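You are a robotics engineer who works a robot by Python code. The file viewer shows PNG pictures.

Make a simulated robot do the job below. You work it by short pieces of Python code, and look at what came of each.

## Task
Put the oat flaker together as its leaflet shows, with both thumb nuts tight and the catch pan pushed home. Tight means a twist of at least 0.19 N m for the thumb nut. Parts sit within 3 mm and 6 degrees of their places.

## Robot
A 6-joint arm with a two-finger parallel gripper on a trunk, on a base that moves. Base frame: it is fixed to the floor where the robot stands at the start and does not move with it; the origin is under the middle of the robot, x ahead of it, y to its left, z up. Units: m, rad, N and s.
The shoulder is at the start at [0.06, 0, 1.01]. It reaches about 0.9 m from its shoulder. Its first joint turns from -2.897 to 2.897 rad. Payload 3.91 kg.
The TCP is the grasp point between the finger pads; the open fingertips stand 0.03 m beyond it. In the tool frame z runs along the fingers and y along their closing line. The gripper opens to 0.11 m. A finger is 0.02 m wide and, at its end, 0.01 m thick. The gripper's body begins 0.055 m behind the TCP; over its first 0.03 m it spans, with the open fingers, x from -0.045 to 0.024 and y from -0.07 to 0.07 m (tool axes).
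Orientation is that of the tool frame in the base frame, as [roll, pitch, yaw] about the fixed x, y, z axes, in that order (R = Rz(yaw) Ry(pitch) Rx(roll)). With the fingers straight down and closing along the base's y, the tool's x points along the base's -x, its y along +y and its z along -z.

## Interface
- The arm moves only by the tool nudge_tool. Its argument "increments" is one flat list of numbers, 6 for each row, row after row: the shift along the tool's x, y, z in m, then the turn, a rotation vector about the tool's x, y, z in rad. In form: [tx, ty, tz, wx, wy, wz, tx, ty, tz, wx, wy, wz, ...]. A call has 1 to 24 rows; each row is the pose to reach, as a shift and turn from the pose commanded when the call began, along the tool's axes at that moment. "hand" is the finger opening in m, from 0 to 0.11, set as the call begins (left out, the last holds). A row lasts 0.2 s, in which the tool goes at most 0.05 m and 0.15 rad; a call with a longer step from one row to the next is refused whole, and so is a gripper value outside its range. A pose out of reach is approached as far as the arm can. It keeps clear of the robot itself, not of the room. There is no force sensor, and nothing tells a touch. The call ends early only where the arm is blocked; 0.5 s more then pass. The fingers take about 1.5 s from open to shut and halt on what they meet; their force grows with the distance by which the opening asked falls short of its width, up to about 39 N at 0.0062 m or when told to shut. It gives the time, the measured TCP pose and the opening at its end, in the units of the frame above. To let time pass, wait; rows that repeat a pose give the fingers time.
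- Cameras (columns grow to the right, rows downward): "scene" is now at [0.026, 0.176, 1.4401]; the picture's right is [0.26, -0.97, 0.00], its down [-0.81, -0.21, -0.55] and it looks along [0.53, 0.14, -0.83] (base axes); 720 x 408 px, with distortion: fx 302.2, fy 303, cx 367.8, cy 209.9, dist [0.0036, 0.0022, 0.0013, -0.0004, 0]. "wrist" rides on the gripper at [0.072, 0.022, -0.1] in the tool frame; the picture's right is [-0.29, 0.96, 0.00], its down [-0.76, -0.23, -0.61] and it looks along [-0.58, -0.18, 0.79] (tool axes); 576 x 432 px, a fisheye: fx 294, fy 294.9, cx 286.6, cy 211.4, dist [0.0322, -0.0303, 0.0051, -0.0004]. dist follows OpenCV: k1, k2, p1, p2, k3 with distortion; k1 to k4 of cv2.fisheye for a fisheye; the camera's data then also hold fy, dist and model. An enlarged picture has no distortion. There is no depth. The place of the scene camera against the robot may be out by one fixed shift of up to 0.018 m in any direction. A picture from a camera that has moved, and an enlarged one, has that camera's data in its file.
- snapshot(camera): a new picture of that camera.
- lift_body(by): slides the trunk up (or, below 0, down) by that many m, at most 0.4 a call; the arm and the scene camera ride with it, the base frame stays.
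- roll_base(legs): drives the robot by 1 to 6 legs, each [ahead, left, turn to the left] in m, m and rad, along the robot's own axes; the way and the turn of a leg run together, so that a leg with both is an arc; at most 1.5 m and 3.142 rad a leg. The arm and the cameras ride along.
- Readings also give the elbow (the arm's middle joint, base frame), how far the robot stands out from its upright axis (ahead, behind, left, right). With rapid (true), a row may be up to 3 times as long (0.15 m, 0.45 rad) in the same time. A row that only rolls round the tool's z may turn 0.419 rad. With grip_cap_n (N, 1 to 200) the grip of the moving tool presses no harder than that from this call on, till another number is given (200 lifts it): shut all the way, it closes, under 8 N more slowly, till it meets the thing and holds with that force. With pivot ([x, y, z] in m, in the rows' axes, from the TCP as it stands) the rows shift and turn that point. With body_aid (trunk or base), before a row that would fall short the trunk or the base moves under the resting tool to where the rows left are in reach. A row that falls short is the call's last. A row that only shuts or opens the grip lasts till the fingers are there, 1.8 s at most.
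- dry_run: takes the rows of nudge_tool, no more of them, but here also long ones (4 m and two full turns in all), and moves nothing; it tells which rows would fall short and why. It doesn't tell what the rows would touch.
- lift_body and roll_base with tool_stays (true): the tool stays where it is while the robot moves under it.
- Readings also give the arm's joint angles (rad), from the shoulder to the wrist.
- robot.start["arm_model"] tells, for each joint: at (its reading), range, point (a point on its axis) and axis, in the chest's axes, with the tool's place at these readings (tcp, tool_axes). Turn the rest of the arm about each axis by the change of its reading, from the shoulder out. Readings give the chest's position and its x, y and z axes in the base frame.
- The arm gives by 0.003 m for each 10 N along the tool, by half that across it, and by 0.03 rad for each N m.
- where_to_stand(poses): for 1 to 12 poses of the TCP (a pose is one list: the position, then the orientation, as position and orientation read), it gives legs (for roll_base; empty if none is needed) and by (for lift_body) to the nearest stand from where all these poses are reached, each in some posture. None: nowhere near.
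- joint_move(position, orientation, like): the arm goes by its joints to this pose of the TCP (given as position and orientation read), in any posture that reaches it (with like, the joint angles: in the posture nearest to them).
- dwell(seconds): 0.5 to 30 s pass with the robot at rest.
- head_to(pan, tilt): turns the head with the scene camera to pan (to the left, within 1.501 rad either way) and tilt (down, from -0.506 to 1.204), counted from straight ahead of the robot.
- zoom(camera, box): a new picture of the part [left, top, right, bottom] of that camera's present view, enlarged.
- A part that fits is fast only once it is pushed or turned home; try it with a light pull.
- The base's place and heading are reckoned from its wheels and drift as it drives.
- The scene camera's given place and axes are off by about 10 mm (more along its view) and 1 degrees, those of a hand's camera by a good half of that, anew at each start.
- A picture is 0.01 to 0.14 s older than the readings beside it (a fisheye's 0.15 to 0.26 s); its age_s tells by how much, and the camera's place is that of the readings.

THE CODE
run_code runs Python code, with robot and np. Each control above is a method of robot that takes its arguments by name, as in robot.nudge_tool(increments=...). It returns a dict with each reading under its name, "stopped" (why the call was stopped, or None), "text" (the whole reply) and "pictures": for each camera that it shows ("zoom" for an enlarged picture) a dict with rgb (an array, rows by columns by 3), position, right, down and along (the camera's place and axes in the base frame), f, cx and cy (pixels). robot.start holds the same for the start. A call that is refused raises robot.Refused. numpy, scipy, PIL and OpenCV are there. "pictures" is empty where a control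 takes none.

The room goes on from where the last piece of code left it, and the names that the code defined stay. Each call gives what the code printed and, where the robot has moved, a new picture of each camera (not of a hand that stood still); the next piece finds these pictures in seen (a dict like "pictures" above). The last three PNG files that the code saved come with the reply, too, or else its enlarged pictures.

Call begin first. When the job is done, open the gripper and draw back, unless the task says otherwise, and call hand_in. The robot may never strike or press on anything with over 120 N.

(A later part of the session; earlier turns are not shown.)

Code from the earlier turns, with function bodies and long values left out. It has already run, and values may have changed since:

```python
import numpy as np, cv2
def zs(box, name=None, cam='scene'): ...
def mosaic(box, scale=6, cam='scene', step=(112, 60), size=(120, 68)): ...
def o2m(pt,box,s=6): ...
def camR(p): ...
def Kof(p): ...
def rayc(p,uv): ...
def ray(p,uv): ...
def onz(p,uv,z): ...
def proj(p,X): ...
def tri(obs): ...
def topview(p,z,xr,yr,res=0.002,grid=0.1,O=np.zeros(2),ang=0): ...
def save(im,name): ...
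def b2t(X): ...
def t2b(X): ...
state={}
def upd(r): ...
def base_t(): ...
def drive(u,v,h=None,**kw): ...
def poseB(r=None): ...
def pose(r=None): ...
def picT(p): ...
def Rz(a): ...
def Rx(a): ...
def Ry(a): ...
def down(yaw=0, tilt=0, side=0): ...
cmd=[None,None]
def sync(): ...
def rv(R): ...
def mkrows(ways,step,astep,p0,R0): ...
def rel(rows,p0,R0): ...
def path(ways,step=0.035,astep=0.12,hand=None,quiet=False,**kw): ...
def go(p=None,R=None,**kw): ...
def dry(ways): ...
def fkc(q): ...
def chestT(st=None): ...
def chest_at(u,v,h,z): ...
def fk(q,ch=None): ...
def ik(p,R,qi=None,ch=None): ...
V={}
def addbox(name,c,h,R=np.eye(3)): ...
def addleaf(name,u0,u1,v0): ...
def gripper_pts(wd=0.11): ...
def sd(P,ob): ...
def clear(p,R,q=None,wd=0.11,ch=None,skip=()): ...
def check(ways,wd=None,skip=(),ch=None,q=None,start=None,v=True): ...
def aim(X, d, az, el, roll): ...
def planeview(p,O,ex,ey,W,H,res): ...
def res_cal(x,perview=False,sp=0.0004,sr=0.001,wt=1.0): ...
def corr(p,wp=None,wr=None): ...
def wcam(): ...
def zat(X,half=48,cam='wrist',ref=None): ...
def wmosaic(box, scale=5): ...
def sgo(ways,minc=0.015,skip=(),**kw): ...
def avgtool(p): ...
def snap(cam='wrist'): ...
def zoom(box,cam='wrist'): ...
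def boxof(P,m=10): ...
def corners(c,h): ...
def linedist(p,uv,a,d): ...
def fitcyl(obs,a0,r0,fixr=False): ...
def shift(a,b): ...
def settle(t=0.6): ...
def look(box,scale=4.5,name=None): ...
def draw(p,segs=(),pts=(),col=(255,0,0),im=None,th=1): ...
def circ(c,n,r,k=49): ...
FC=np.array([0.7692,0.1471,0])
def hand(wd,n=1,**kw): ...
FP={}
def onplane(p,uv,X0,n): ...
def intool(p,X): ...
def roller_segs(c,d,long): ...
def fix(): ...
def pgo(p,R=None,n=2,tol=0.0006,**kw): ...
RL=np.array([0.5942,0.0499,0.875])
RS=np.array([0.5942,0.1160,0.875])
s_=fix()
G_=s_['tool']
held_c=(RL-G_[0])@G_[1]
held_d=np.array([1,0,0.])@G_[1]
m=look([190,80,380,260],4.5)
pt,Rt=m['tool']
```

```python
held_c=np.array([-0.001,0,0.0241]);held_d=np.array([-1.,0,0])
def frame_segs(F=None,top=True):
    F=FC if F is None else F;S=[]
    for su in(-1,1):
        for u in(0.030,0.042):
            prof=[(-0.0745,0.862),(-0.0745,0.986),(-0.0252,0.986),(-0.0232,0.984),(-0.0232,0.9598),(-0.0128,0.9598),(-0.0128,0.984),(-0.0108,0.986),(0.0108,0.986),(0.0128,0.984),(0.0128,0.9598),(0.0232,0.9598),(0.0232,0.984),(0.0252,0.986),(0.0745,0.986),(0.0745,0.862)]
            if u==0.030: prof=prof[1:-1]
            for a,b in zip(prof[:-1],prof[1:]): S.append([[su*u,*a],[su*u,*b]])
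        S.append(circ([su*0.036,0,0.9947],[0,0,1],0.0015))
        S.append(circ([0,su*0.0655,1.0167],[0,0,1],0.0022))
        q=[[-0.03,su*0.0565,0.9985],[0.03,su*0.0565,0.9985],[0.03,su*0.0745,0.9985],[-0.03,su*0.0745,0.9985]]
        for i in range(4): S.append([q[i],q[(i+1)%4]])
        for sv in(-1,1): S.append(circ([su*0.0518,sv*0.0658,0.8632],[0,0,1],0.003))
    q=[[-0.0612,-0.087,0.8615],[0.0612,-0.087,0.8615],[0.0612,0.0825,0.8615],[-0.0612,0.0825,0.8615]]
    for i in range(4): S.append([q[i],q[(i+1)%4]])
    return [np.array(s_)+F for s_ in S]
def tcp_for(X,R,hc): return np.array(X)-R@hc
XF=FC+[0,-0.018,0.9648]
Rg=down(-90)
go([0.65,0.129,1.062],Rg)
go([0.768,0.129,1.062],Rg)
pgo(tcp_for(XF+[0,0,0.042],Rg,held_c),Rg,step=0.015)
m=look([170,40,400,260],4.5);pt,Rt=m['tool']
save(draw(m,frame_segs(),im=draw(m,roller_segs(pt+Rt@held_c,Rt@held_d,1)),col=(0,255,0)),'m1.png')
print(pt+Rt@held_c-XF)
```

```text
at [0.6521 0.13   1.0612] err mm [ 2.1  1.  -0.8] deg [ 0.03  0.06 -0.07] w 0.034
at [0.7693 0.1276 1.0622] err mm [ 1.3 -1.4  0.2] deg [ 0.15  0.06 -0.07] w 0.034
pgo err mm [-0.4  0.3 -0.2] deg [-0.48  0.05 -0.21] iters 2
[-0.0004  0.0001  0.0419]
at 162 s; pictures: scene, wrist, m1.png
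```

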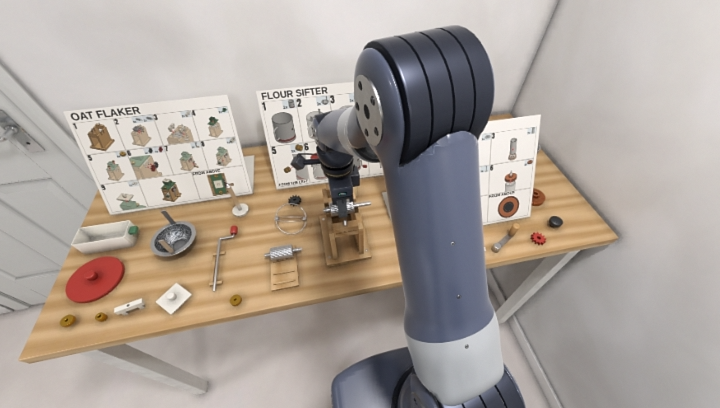

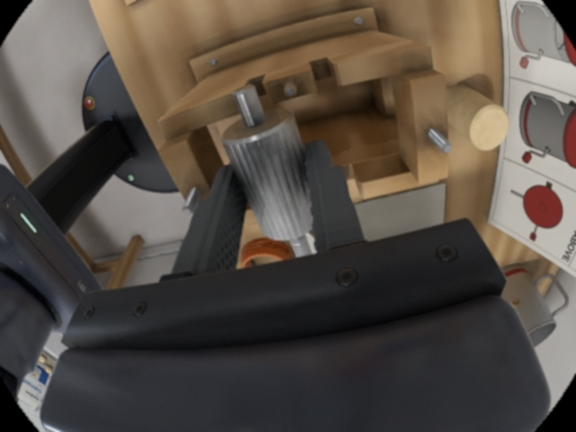

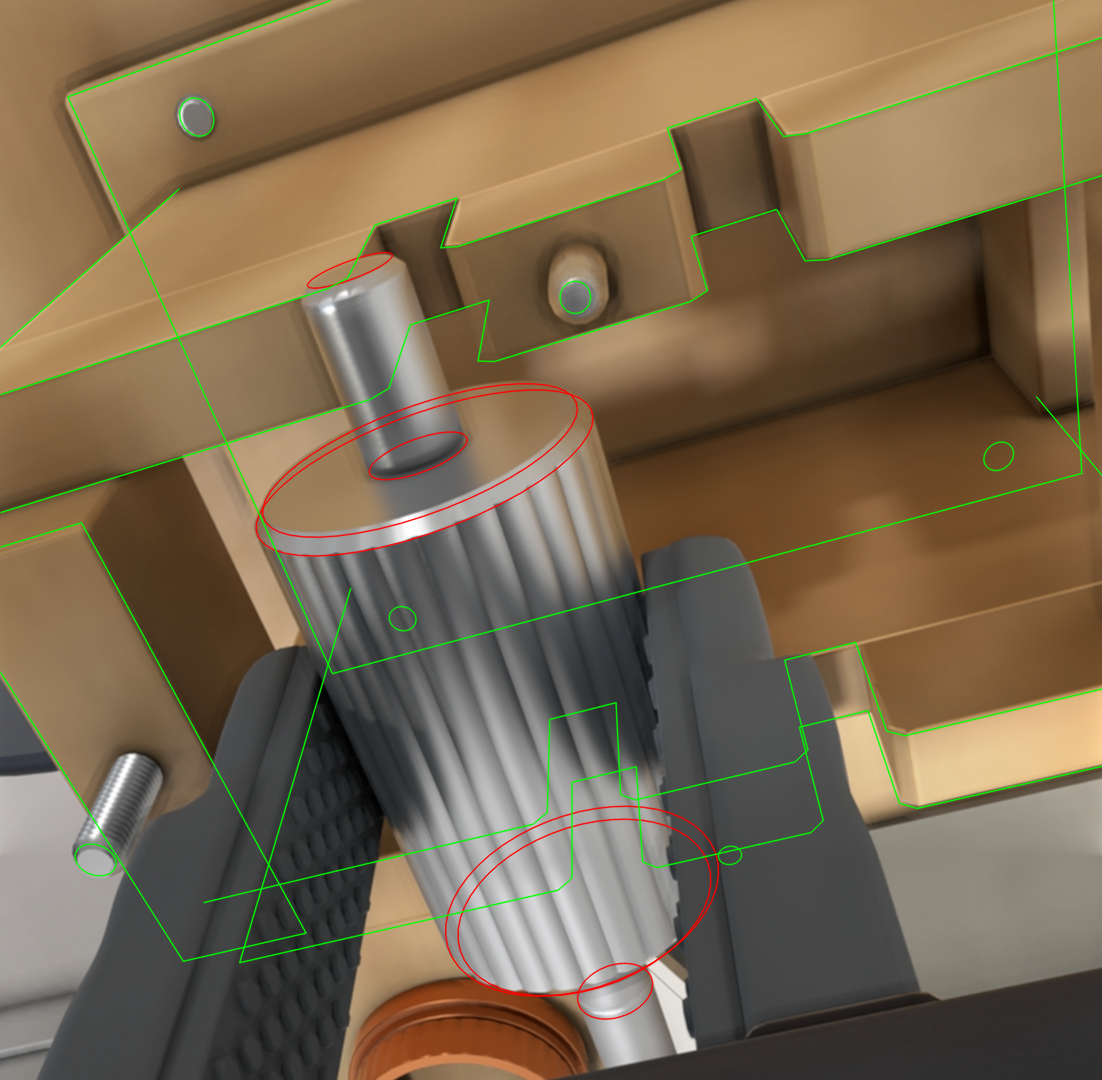

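```python
def meas():
    settle(0.5); s_=snap(); return s_['tool']
def guard(vec,n,lim=0.002,R=None,v=True):
    vec=np.array(vec,float);d=vec/np.linalg.norm(vec);p0=cmd[0].copy()
    for i in range(1,n+1):
        go(p0+vec*i/n,R,quiet=True,step=0.01); pt,Rt=meas(); e=pt-cmd[0]
        if v: print(i,pt,'err',np.round(e*1000,1),np.round(np.degrees(rv(Rt@cmd[1].T)),2),state['gripper_width'])
        if -e@d>lim: print('contact'); return False
    return True
go(tcp_for(XF+[0,0,0.040],Rg,held_c),Rg)
guard([0,0,-0.036],9)
m=look([170,40,400,260],4.5);pt,Rt=m['tool']
save(draw(m,frame_segs(),im=draw(m,roller_segs(pt+Rt@held_c,Rt@held_d,1)),col=(0,255,0)),'m1.png')
print(pt+Rt@held_c-XF)
```

```text
at [0.7687 0.1291 1.028 ] err mm [ 0.5  0.  -0.9] deg [-0.09 -0.    0.38] w 0.034
1 [0.7681 0.1285 1.0239] err [-0.1 -0.6 -1. ] [-0.13  0.    0.35] 0.034
2 [0.767  0.1294 1.0205] err [-1.2  0.3 -0.4] [-0.13 -0.1   0.33] 0.034
3 [0.7683 0.1295 1.0157] err [ 0.1  0.4 -1.2] [-0.13 -0.    0.39] 0.034
4 [0.7686 0.129  1.0119] err [ 0.4 -0.1 -1. ] [-0.08  0.02  0.4 ] 0.034
5 [0.7673 0.1291 1.0093] err [-0.9  0.   0.4] [-0.14 -0.01  0.38] 0.034
6 [0.7682 0.129  1.0039] err [ 0.  -0.1 -1. ] [-0.14  0.01  0.37] 0.034
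7 [0.7682 0.1297 1.    ] err [ 0.   0.6 -0.9] [-0.04 -0.04  0.41] 0.034
8 [0.7678 0.1285 0.9964] err [-0.4 -0.6 -0.5] [-0.08 -0.1   0.31] 0.034
9 [0.7679 0.1283 0.9932] err [-0.3 -0.8  0.3] [ 0.15 -0.07  0.12] 0.034
[-0.0003 -0.0007  0.0043]
at 172 s; pictures: scene, wrist, m1.png
```

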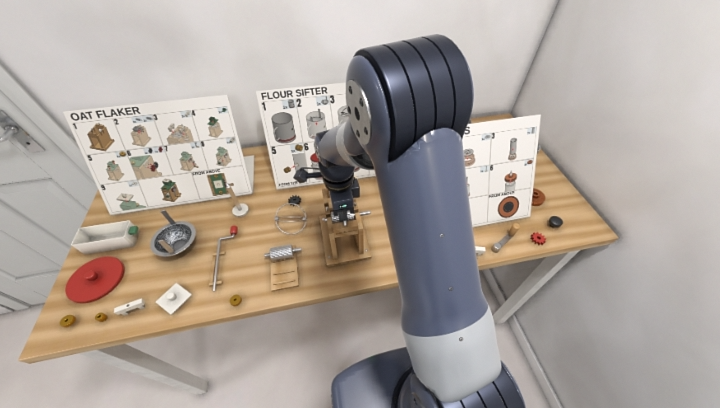

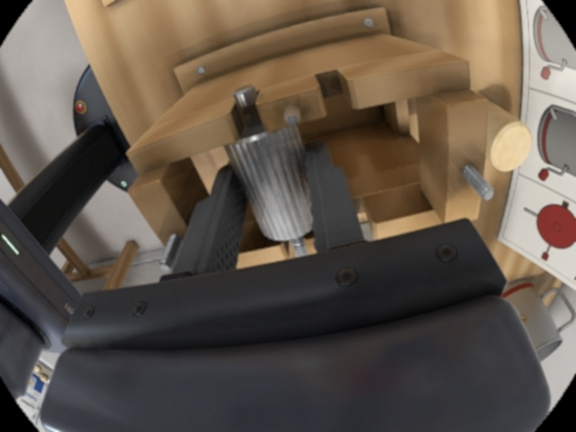

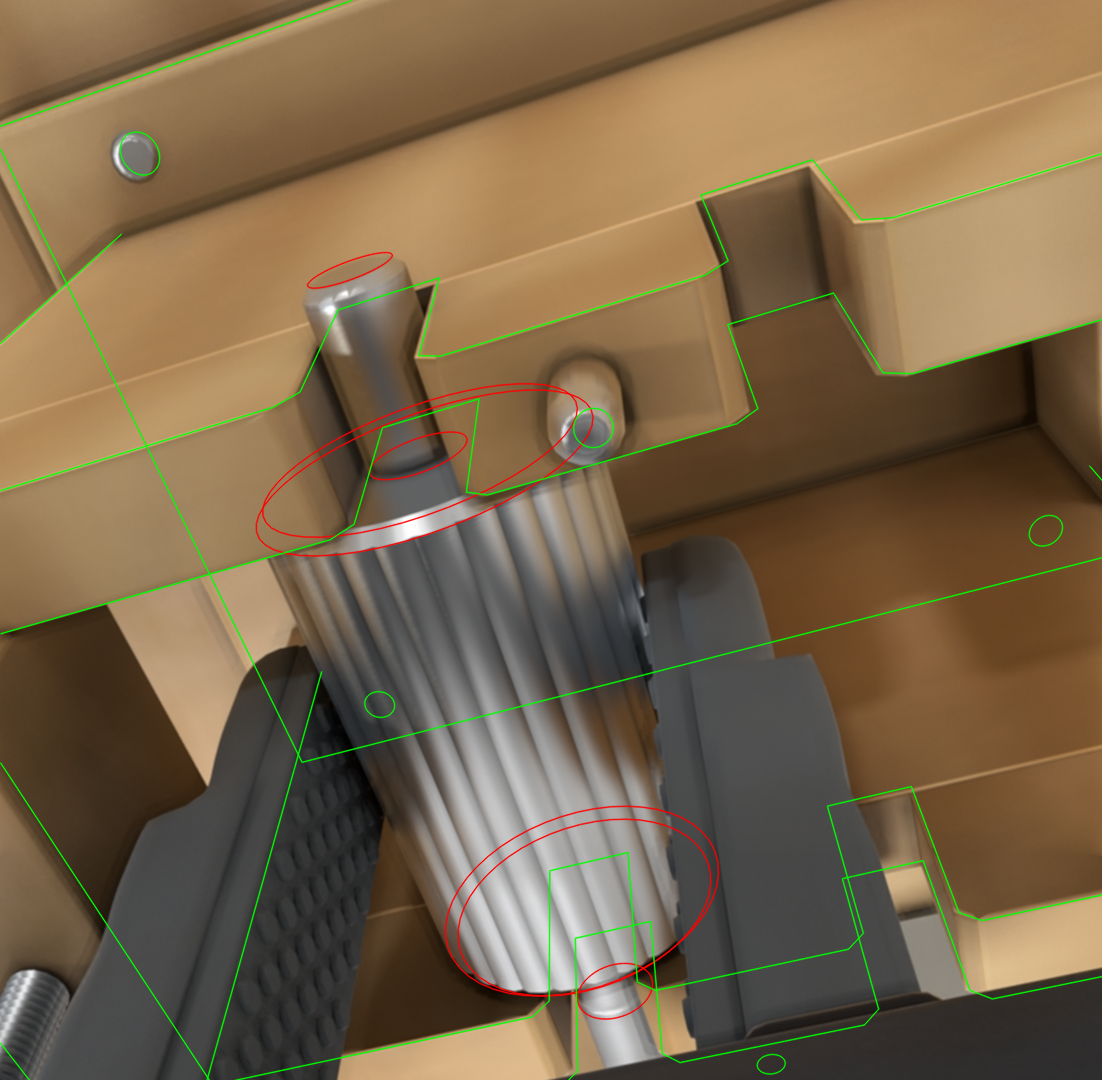

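```python
guard([0,0,-0.0055],3,lim=0.0012)
hand(0.040); fix()
go(cmd[0]+[0,0,0.07],step=0.015)
m=look([170,40,400,220],4.5)
save(draw(m,frame_segs(),im=draw(m,roller_segs(XF,[1,0,0],1)),col=(0,255,0)),'m1.png')
sgo([([0.62,0.116,1.06],down(-90)),([0.5985,0.116,1.05],down(0))],hand=0.11)
pgo([0.5985,0.116,0.935],down(0))
m=look([150,50,420,230],4.5)
save(draw(m,roller_segs(RS,[1,0,0],0)),'m2.png')
```

```text
1 [0.7677 0.1293 0.9907] err [-0.5  0.2 -0.4] [ 0.17 -0.1   0.1 ] 0.034
2 [0.7677 0.1291 0.9891] err [-0.5  0.  -0.1] [ 0.2  -0.02  0.19] 0.034
3 [0.7677 0.1292 0.989 ] err [-0.5  0.1  1.6] [ 0.09 -0.03  0.31] 0.034
contact
width 0.0397
at [0.7655 0.1279 1.0578] err mm [-1.5 -0.5  0.6] deg [-0.02  0.   -0.01] w 0.0397
clear 0.020 studs ikerr 0.0000 jmarg 0.89 [-0.55  0.73  0.    1.3   0.    1.11  0.55]
at [0.597  0.1145 1.0498] err mm [-1.5 -1.5 -0.2] deg [-0.06 -0.26  0.  ] w 0.1101
pgo err mm [-0.2 -0.5  0.8] deg [ 0.01  0.09 -0.19] iters 2
at 188 s; pictures: scene, wrist, m1.png, m2.png
```

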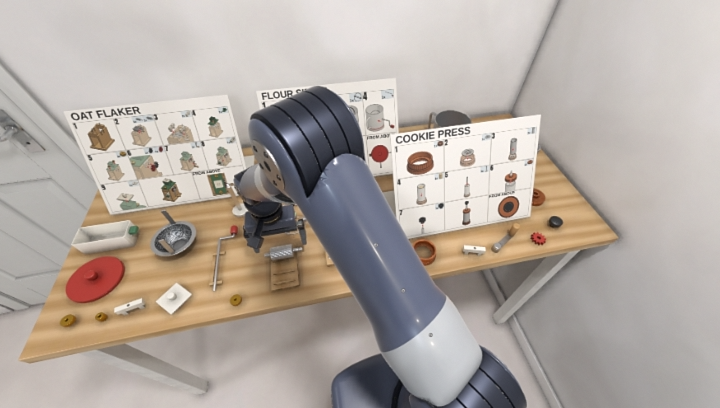

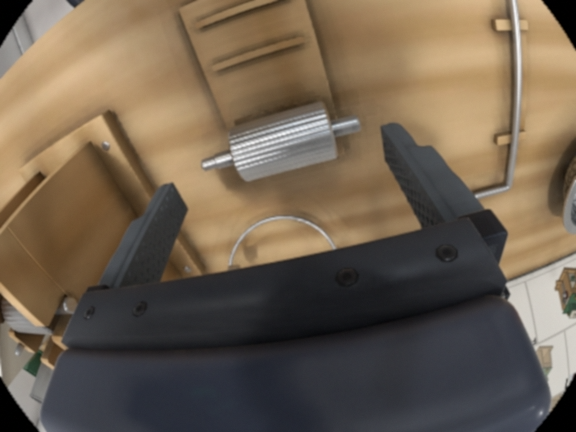

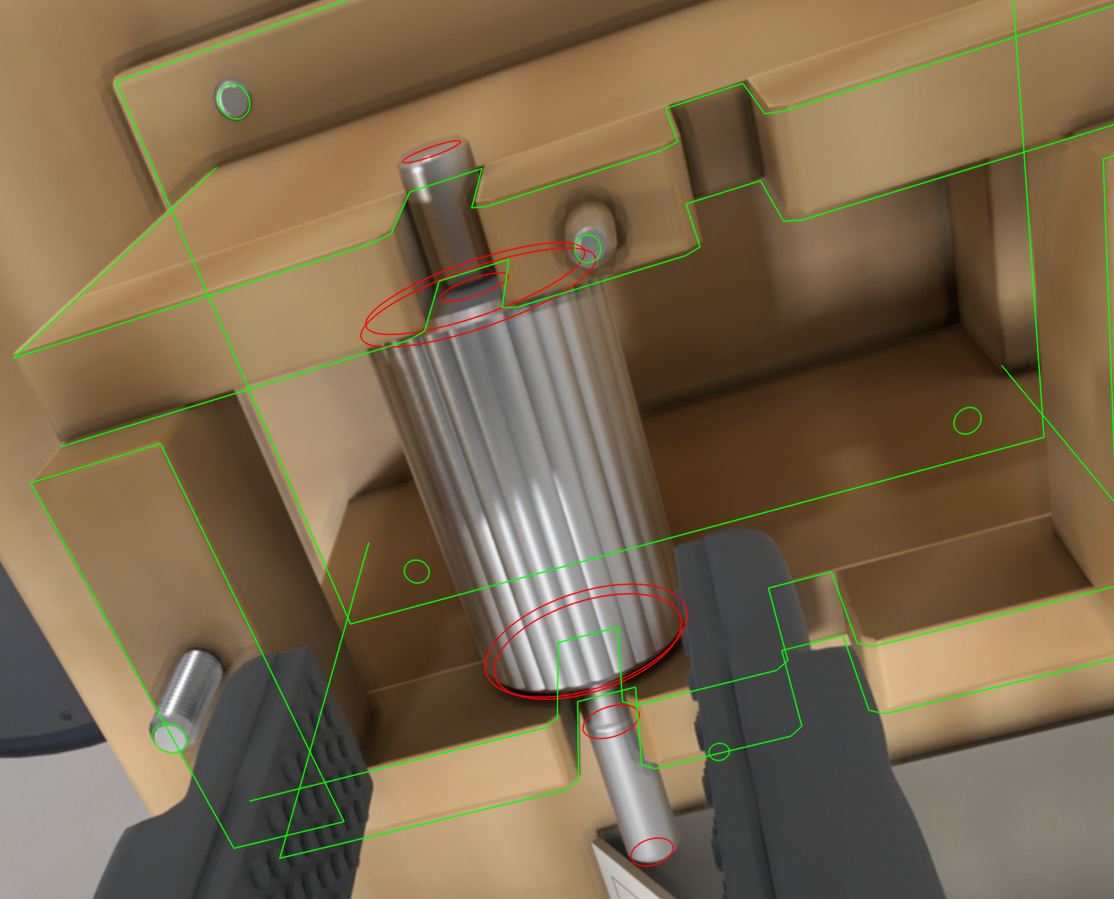

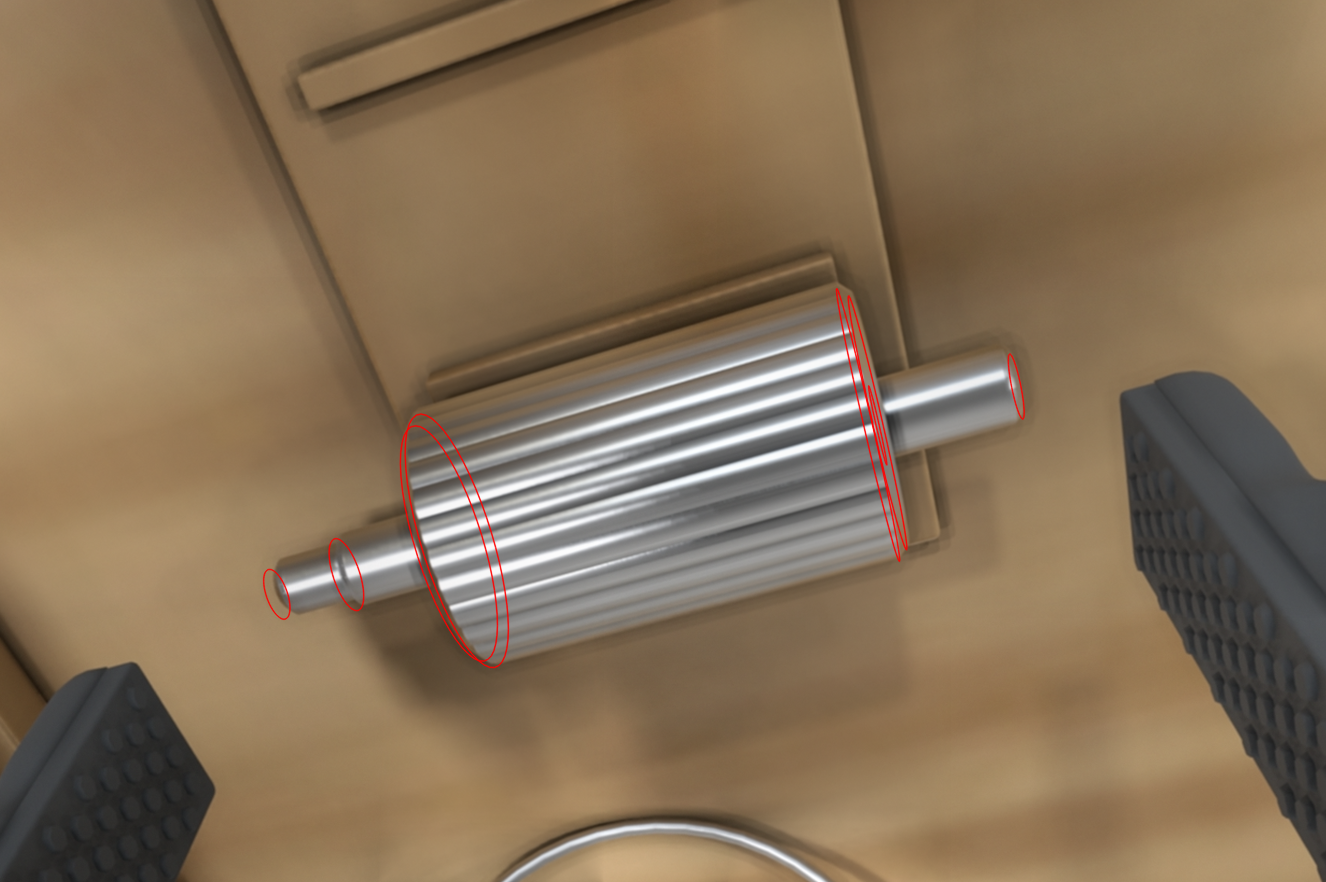

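```python
def roller_segs(c,d,long):
    c=np.array(c);d=np.array(d,float);d/=np.linalg.norm(d)
    prof=[(-0.046,0.004),(-0.029,0.005),(-0.029,0.016),(-0.0278,0.0174),(0.0278,0.0174),(0.029,0.016),(0.0443,0.005),((0.0738,0.004) if long else (0.0535,0.0035))]
    return [circ(c+d*a,d,r) for a,r in prof]
RS=np.array([0.5939,0.1156,0.875])
pgo([0.5976,0.1156,0.895],down(0),step=0.012)
hand(0.0); s_=fix(); G_=s_['tool']; print(G_[0])
held_c=(RS-G_[0])@G_[1]; held_d=np.array([1,0,0.])@G_[1]; print(held_c,held_d)
go(cmd[0]+[0,0,0.03],step=0.01)
m=look([150,70,420,250],4.5);pt,Rt=m['tool']
save(draw(m,roller_segs(pt+Rt@held_c,Rt@held_d,0)),'m1.png')
```

```text
pgo err mm [-0.2 -1.1 -0.8] deg [-0.09 -0.02 -0.2 ] iters 2
width 0.0995
[0.5973 0.115  0.8945]
[-0.0005  0.0035  0.0195] [-0.0022 -1.      0.0033]
at [0.5956 0.1133 0.9253] err mm [-1.7 -1.7  0.8] deg [-0.06 -0.13 -0.04] w 0.0995
at 195 s; pictures: scene, wrist, m1.png
```

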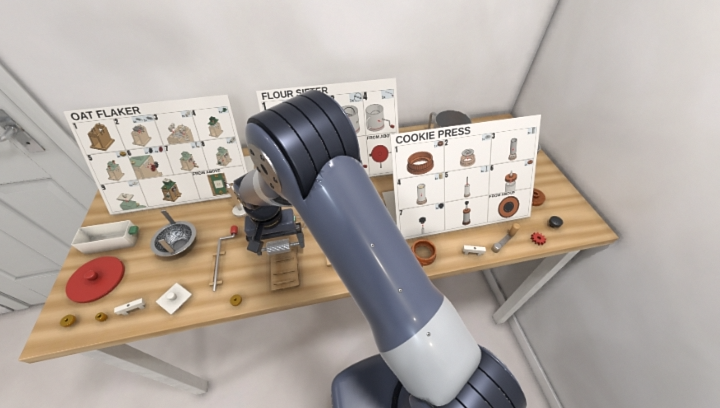

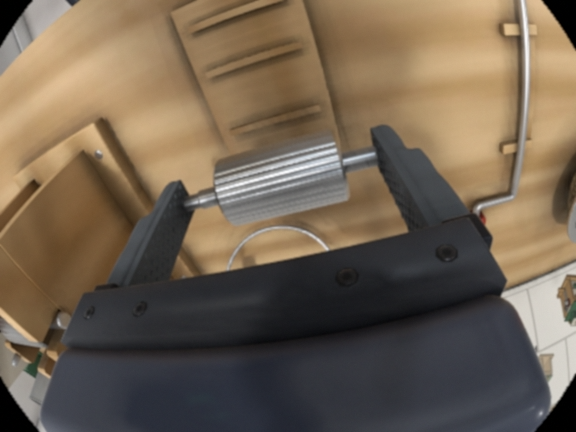

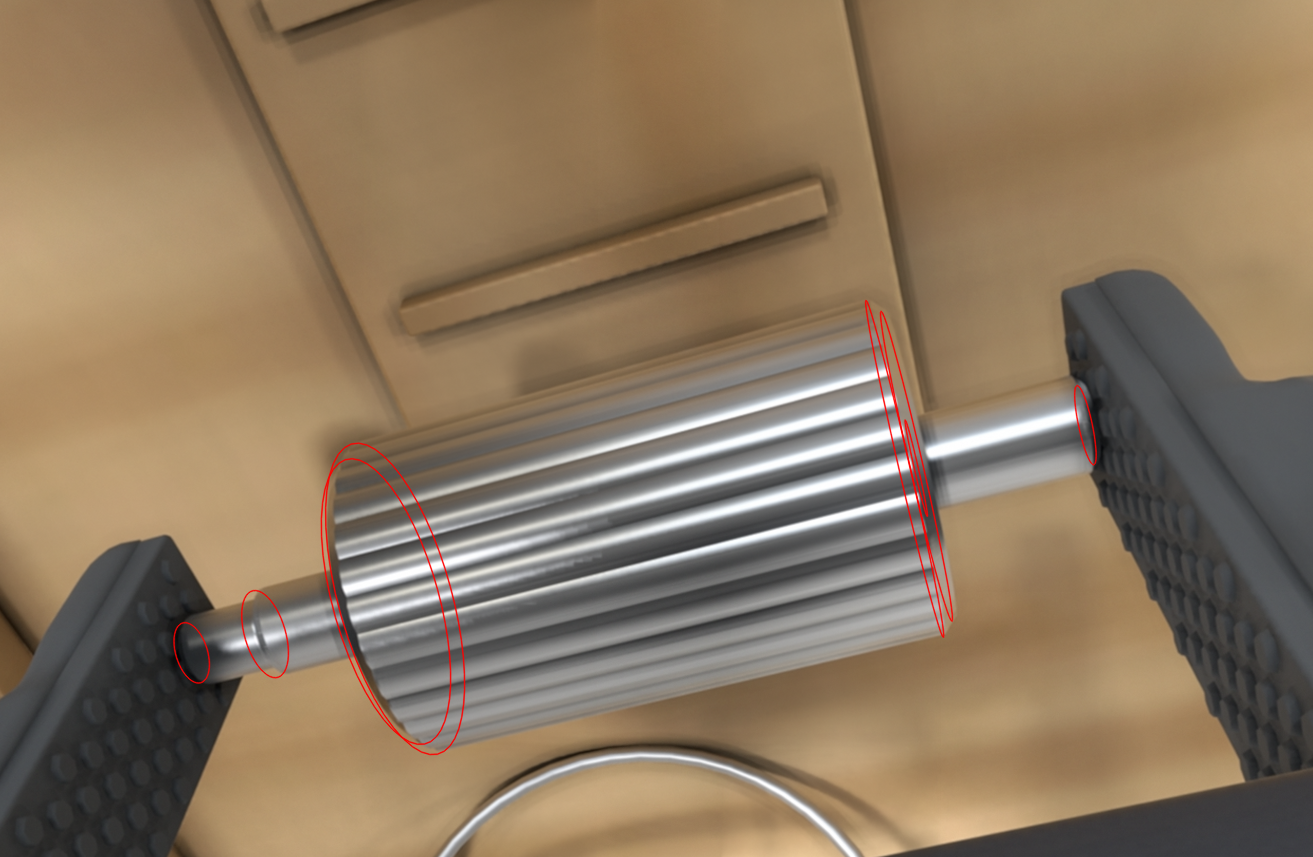

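```python
held_c=np.array([-0.0002,0.0038,0.0195]);held_d=np.array([0.,-1,0])
XR=FC+[0,0.018,0.9648];Rg=down(0)
go([0.597,0.13,1.06],Rg,step=0.025)
go([0.772,0.165,1.06],Rg,step=0.025)
pgo(tcp_for(XR+[0,0,0.045],Rg,held_c),Rg,step=0.015)
m=look([150,40,420,250],4.5);pt,Rt=m['tool']
save(draw(m,frame_segs(),im=draw(m,roller_segs(pt+Rt@held_c,Rt@held_d,0)),col=(0,255,0)),'m1.png')
print(pt+Rt@held_c-XR)
```

```text
at [0.5972 0.1295 1.0607] err mm [ 0.2 -0.5  0.7] deg [-0.29 -0.32 -0.17] w 0.0995
at [0.7703 0.1652 1.061 ] err mm [-1.7  0.2  1. ] deg [-0.29 -0.21 -0.17] w 0.0995
pgo err mm [ 0.1 -0.5 -0.6] deg [0.12 0.04 0.42] iters 2
[ 0.0001 -0.0005  0.0444]
at 203 s; pictures: scene, wrist, m1.png
```

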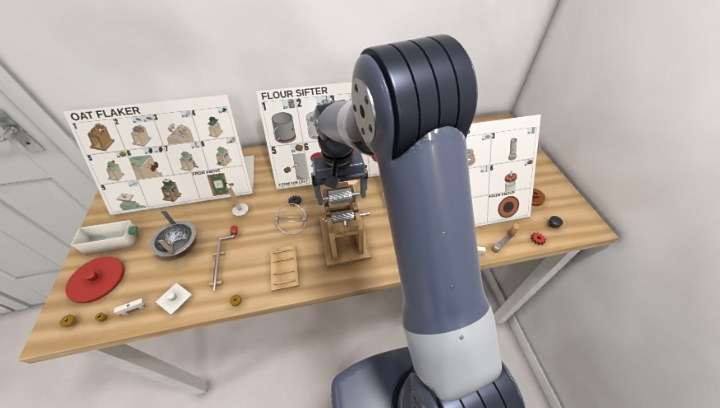

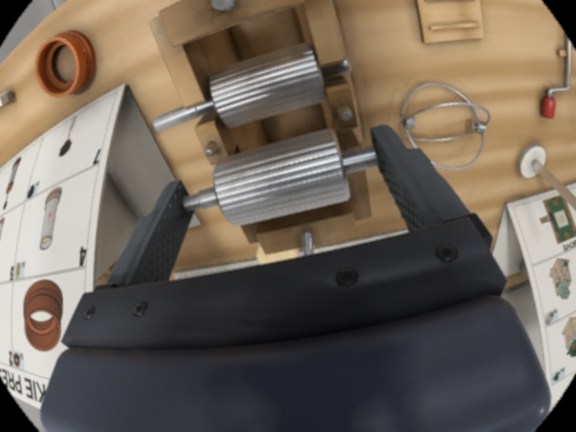

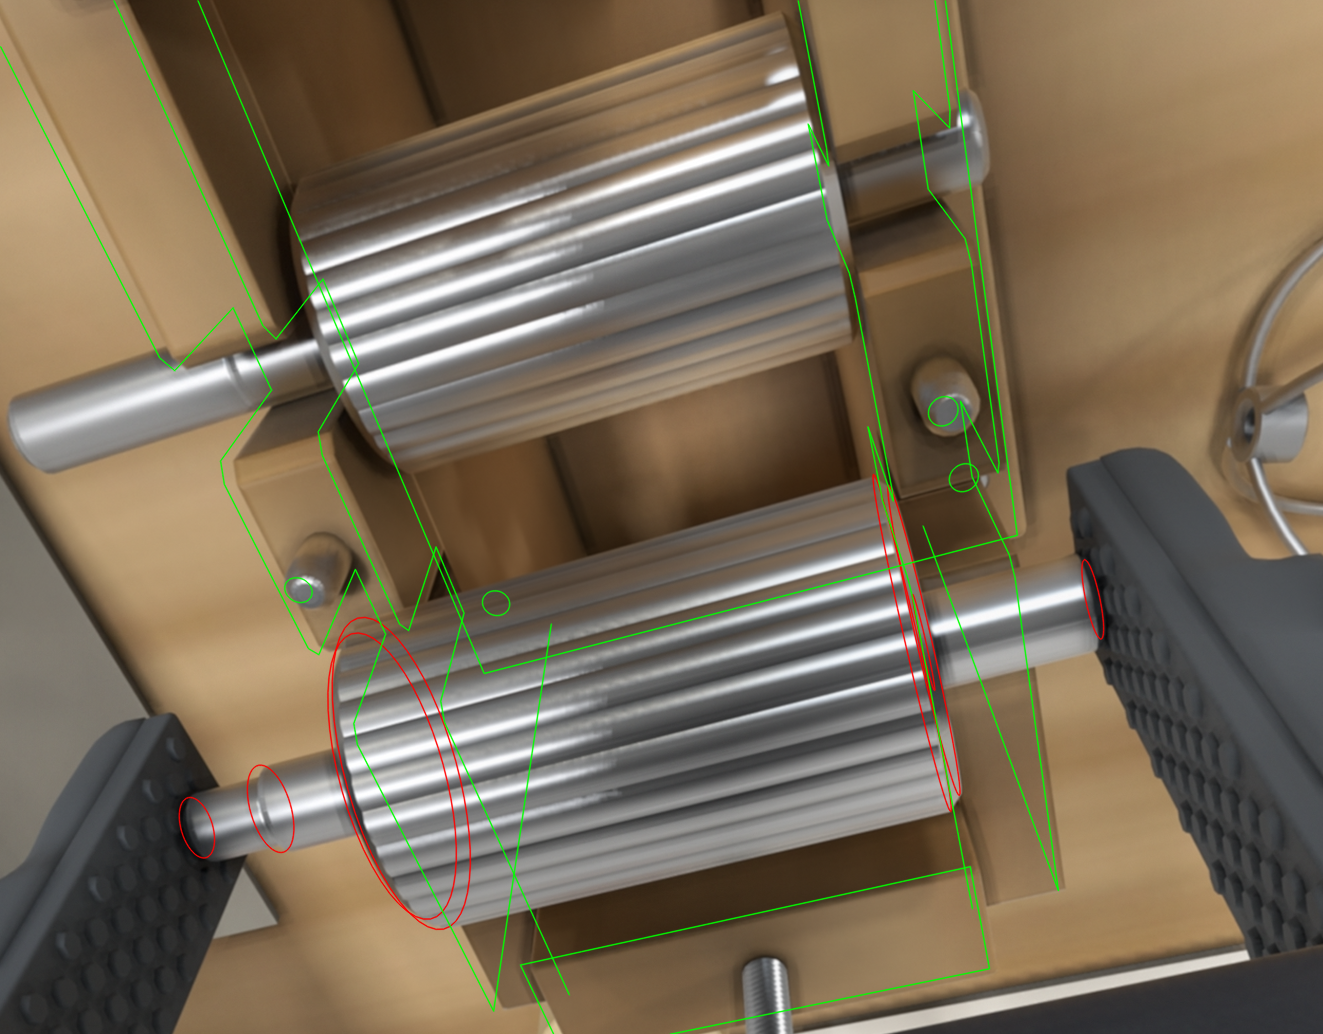

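```python
go(tcp_for(XR+[-0.0006,0,0.042],Rg,held_c),Rg)
ok=guard([0,0,-0.038],9)
if ok: guard([0,0,-0.0055],3,lim=0.0012)
m=look([150,40,420,250],4.5);pt,Rt=m['tool']
save(draw(m,frame_segs(),im=draw(m,roller_segs(pt+Rt@held_c,Rt@held_d,0)),col=(0,255,0)),'m1.png')
print(pt+Rt@held_c-XR)
```

```text
at [0.7739 0.1651 1.0266] err mm [1.5 0.2 0.3] deg [-0.   -0.15 -0.17] w 0.0995
1 [0.7728 0.1645 1.0224] err [ 0.4 -0.4  0.3] [ 0.08 -0.09 -0.19] 0.0995
2 [0.7727 0.1653 1.0177] err [ 0.3  0.4 -0.1] [ 0.08 -0.07 -0.2 ] 0.0995
3 [0.7724 0.1655 1.0125] err [ 0.   0.6 -1.1] [ 0.05 -0.1  -0.21] 0.0995
4 [0.7731 0.1656 1.0094] err [ 0.7  0.7 -0. ] [ 0.09 -0.13 -0.18] 0.0995
5 [0.7738 0.1654 1.0043] err [ 1.4  0.5 -0.9] [ 0.01 -0.1  -0.22] 0.0995
6 [0.7718 0.1654 1.    ] err [-0.6  0.5 -0.9] [-0.02 -0.04 -0.14] 0.0995
7 [0.7729 0.1648 0.9961] err [ 0.5 -0.1 -0.7] [-0.01 -0.07 -0.09] 0.0995
8 [0.7719 0.1649 0.992 ] err [-0.5  0.  -0.5] [ 0.04 -0.05 -0.1 ] 0.0995
9 [0.7728 0.165  0.9885] err [0.4 0.1 0.2] [ 0.19 -0.05 -0.11] 0.0995
1 [0.7728 0.1637 0.9858] err [ 0.4 -1.2 -0.7] [ 0.07 -0.12 -0.16] 0.0995
2 [0.7717 0.1634 0.984 ] err [-0.7 -1.5 -0.6] [ 0.09 -0.11 -0.11] 0.0995
3 [0.7716 0.1634 0.9844] err [-0.8 -1.5  1.6] [ 0.06 -0.21 -0.11] 0.0995
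contact
[-0.0013 -0.0014  0.0001]
at 216 s; pictures: scene, wrist, m1.png
```

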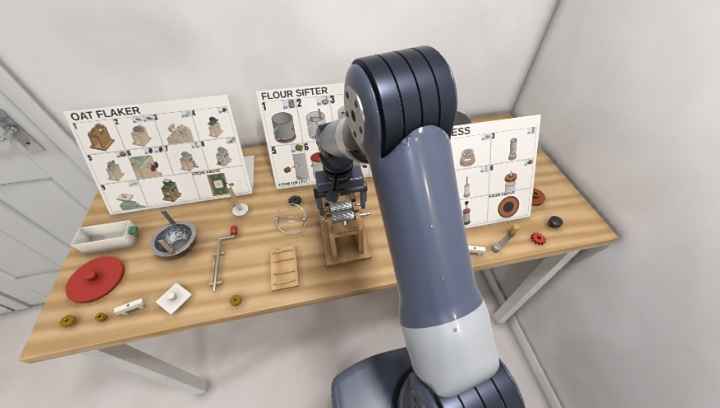

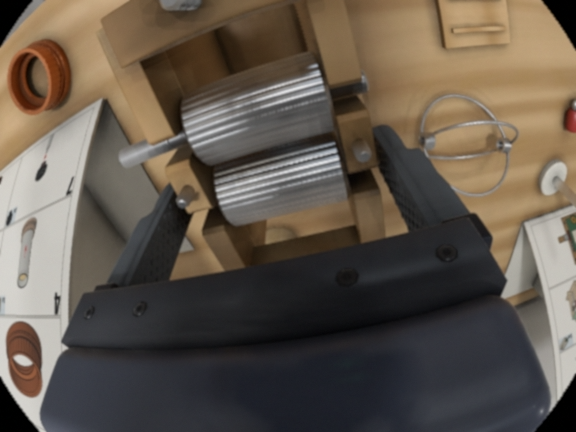

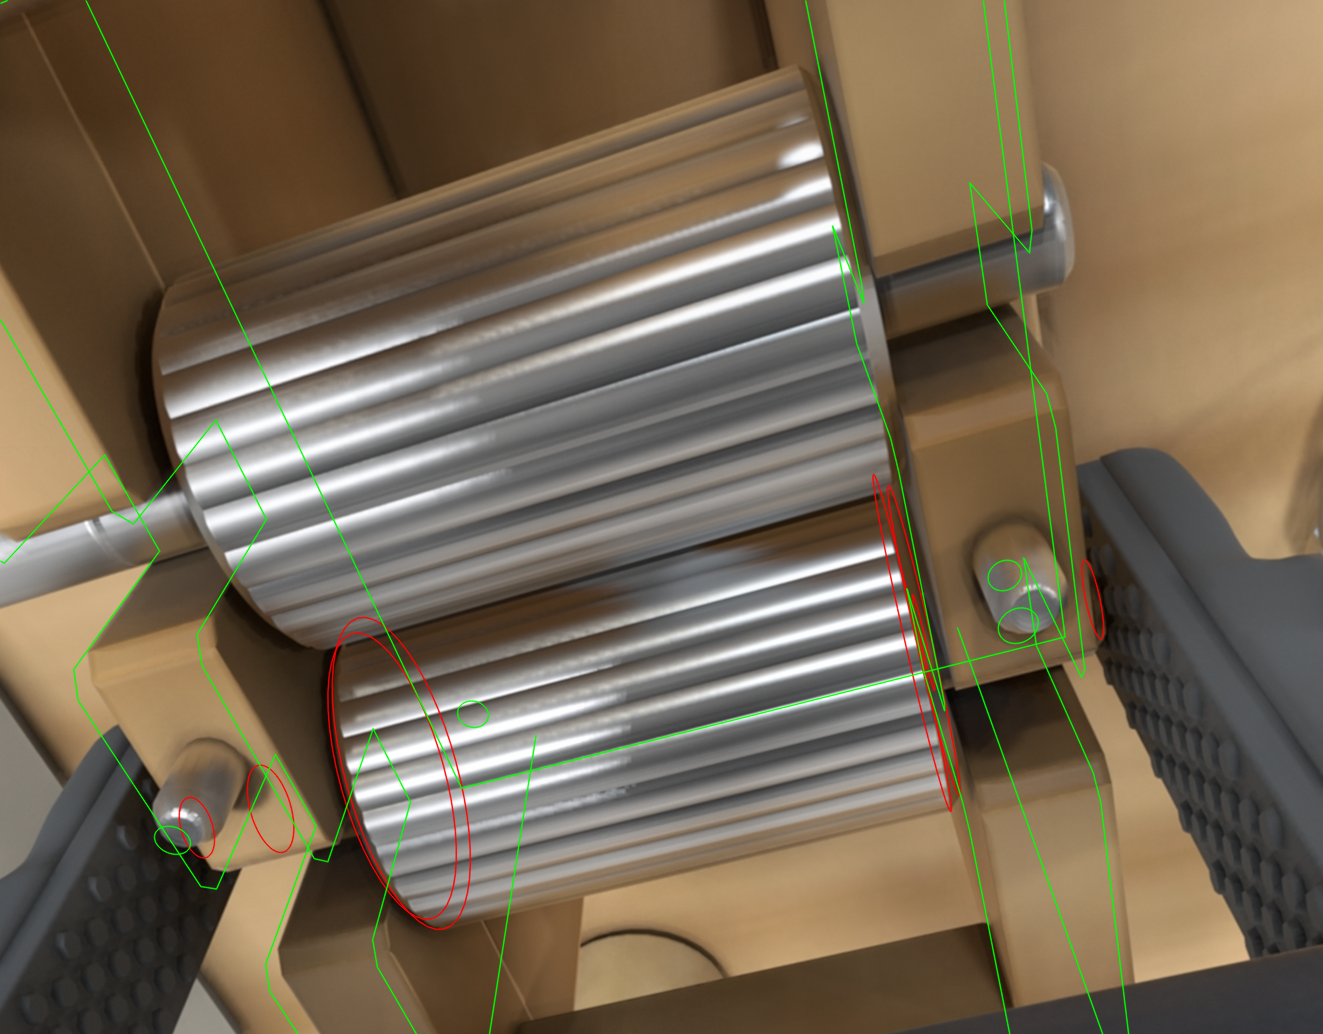

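```python
hand(0.106)
go(cmd[0]+[0,0,0.075],step=0.015)
m=look([150,20,420,220],4.5)
save(draw(m,roller_segs(XF,[1,0,0],1)+roller_segs(XR,[1,0,0],0)),'m1.png')
addbox('cookie',[1.13,0.1652,0.9714],[0.215,0.006,0.15],Rx(-30));addbox('cookieb',[1.13,0.2,0.87],[0.215,0.09,0.02])
addbox('sifter',[0.775,0.44,0.9714],[0.215,0.006,0.15],Rx(-30));addbox('oat',[0.26,0.44,0.9714],[0.22,0.006,0.15],Rx(-30))
sgo([([0.78,0.03,1.08],down(0)),([1.09,0.03,1.04],down(0)),([1.1,0.03,0.95],down(0))],hand=0.05)
CV=[look([150,20,420,220],4.5,'m2.png')]
```

```text
width 0.1056
at [0.772  0.1649 1.0597] err mm [-0.4 -0.   1.9] deg [-0.23  0.15  0.  ] w 0.1056
clear 0.033 frame ikerr 0.0000 jmarg 0.80 [ 0.6   0.74  0.    1.68  0.    0.71 -0.6 ]
at [1.1007 0.0292 0.9499] err mm [ 0.7 -0.8 -0.1] deg [-0.11  0.21 -0.11] w 0.0503
at 224 s; pictures: scene, wrist, m1.png, m2.png
```

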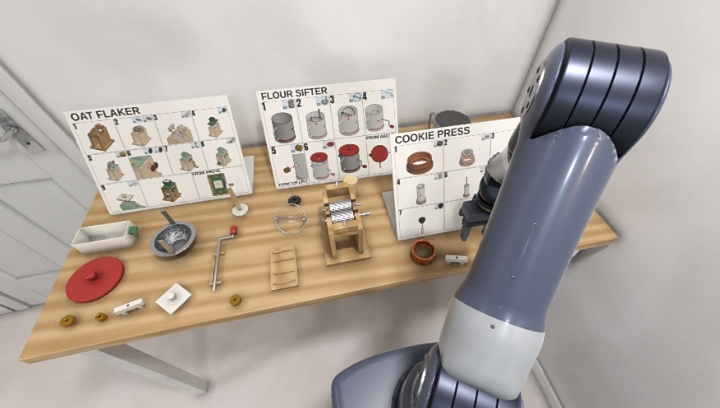

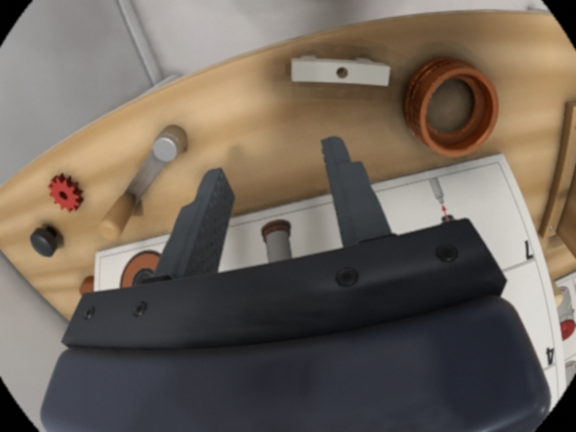

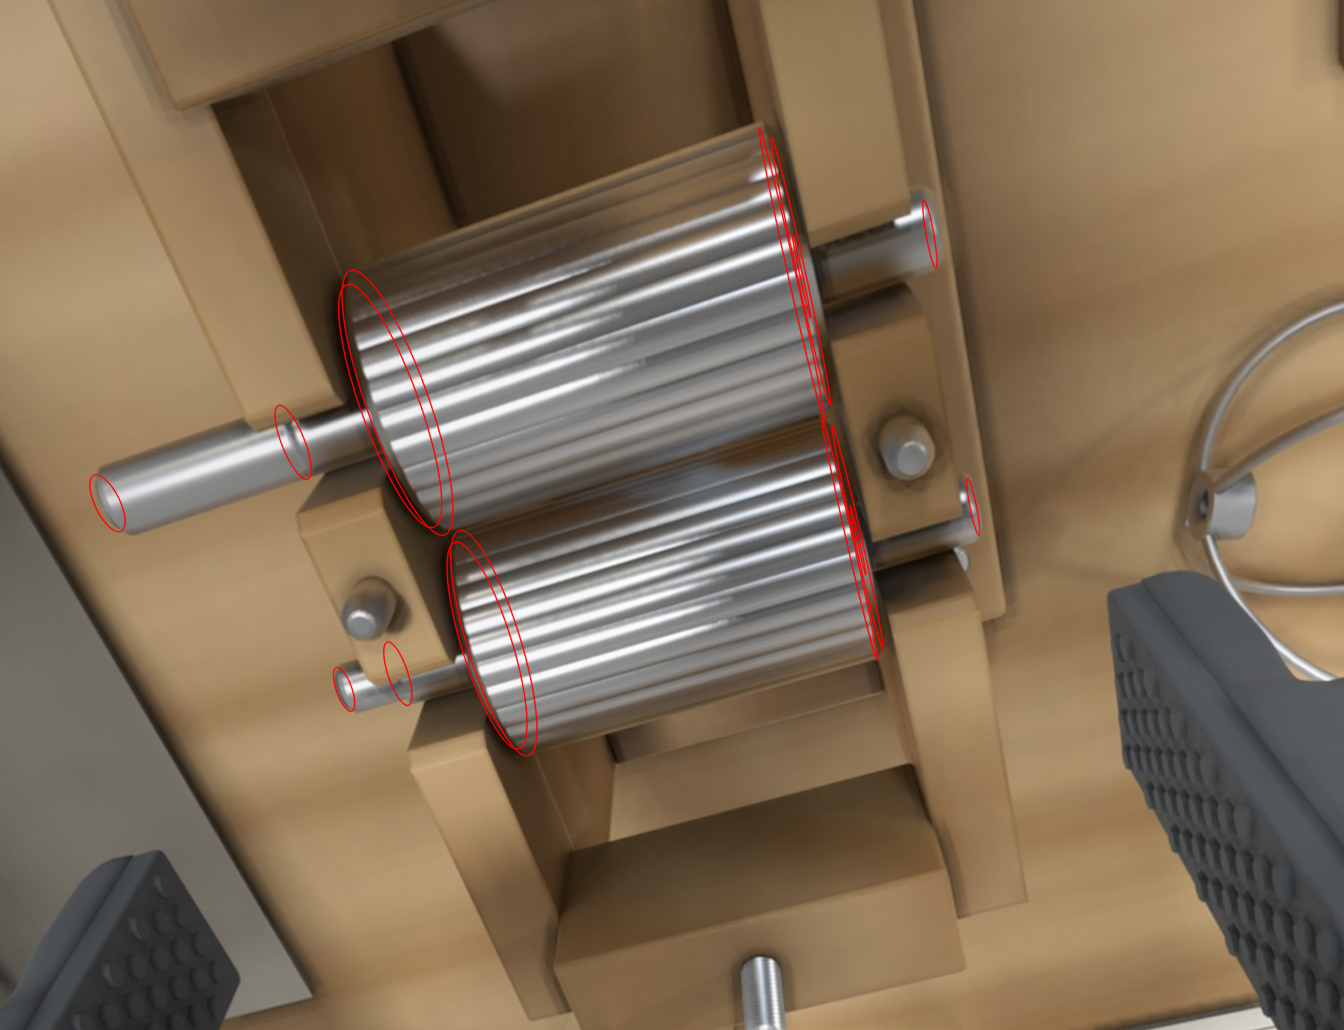

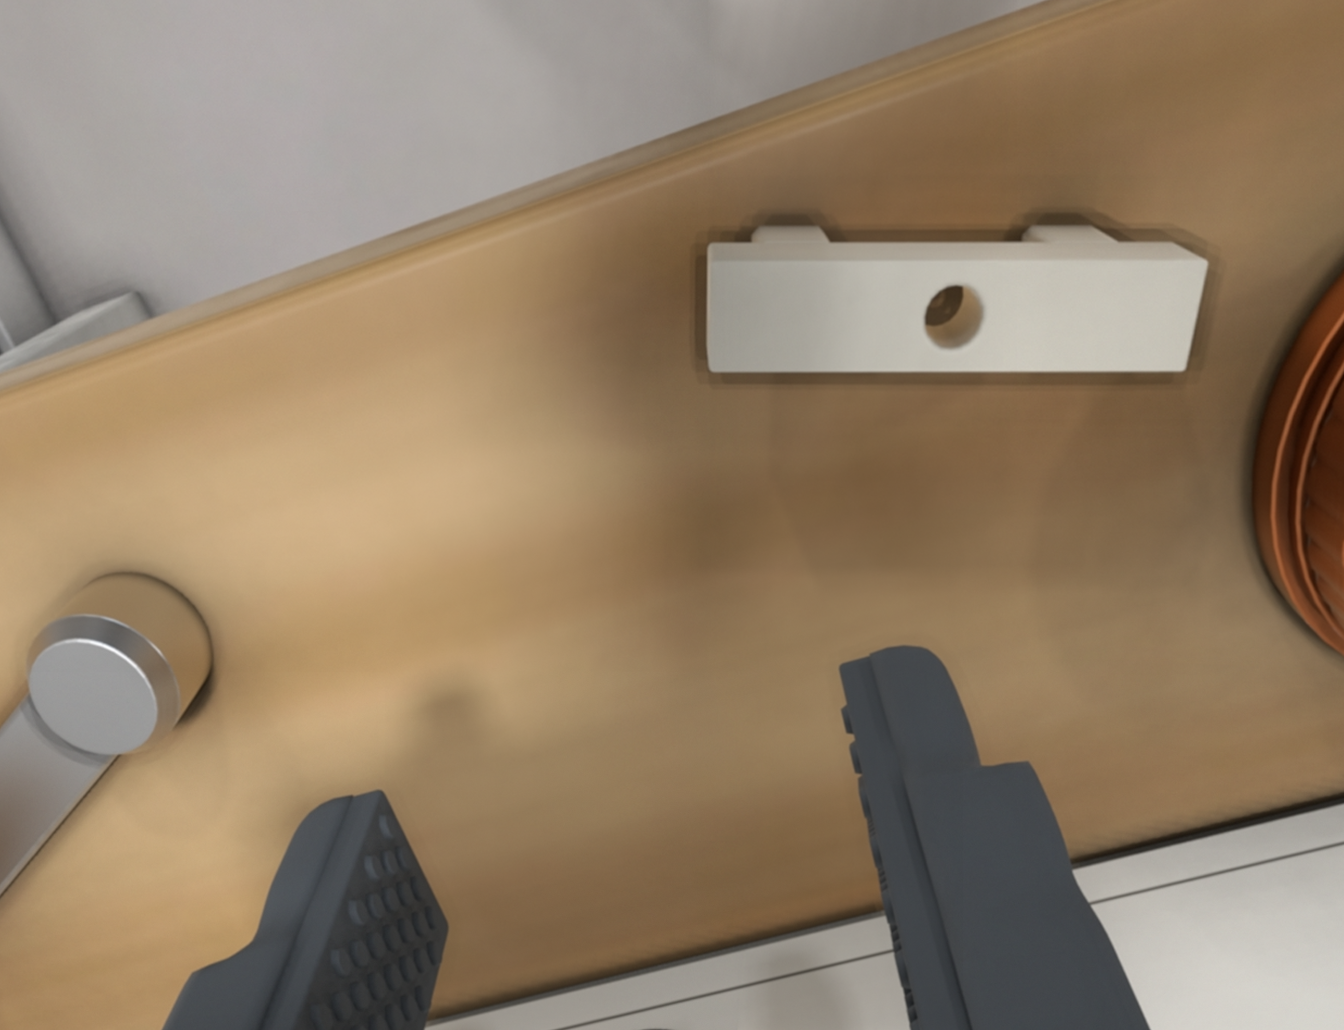

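```python
m=CV[0]
print('now hole',onz(m,(954,316),0.878),[onz(m,uv,0.878) for uv in [(708,260),(1207,261),(1186,371),(709,372)]])
print('hub now',onz(m,(93,696),0.875))
wa=corr(V['a_w']);print('earlier wrist',onz(wa,(88,192),0.878),'hub',onz(wa,(68,200),0.875),'ring',onz(wa,(150,183),0.875))
print('ring now',onz(snap(),(458,110),0.875))
print('scene earlier',onz(V['a_s'],(474,249),0.878),'scene now',onz(V['a_s'],(456,258),0.878))
z=zoom([390,215,510,283],'scene')
print(state['chest position'],state['robot x, y, heading'],state['elbow'])
```

```text
now hole [1.052  0.0003 0.878 ] [array([ 1.0784, -0.0137,  0.878 ]), array([1.0229, 0.0029, 0.878 ]), array([1.026 , 0.0144, 0.878 ]), array([ 1.0815, -0.0021,  0.878 ])]
hub now [1.1779 0.0146 0.875 ]
earlier wrist [1.0965 0.0173 0.878 ] hub [1.1619 0.0159 0.875 ] ring [0.9618 0.0403 0.875 ]
ring now [0.9764 0.0408 0.875 ]
scene earlier [1.0927 0.0103 0.878 ] scene now [ 1.0351 -0.0058  0.878 ]
[0.5651, -0.4397, 1.1404] [0.5684, -0.4373, 1.021] [0.7994, -0.2923, 1.4296]
at 224 s; pictures: 533_zoom.png
```

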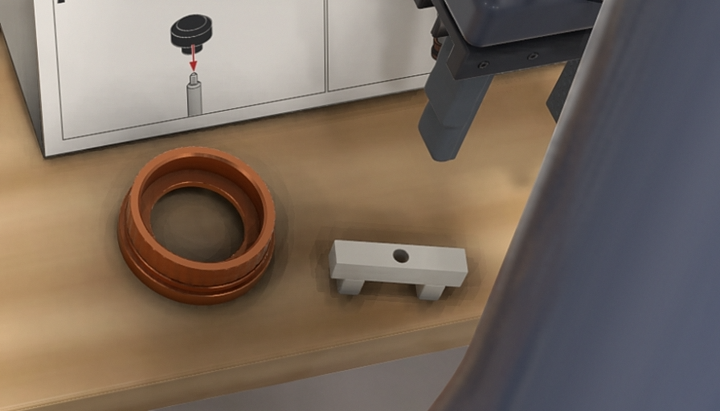

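```python
s_=snap('scene')
a=V['a_s']['rgb'];b=s_['rgb']
d=np.clip(np.abs(a.astype(int)-b.astype(int))*3,0,255).astype(np.uint8)
save(cv2.resize(np.vstack([a[80:370],b[80:370],d[80:370]]),None,fx=1.6,fy=1.6,interpolation=cv2.INTER_CUBIC),'diff.png')
```

```text
at 224 s; pictures: diff.png
```

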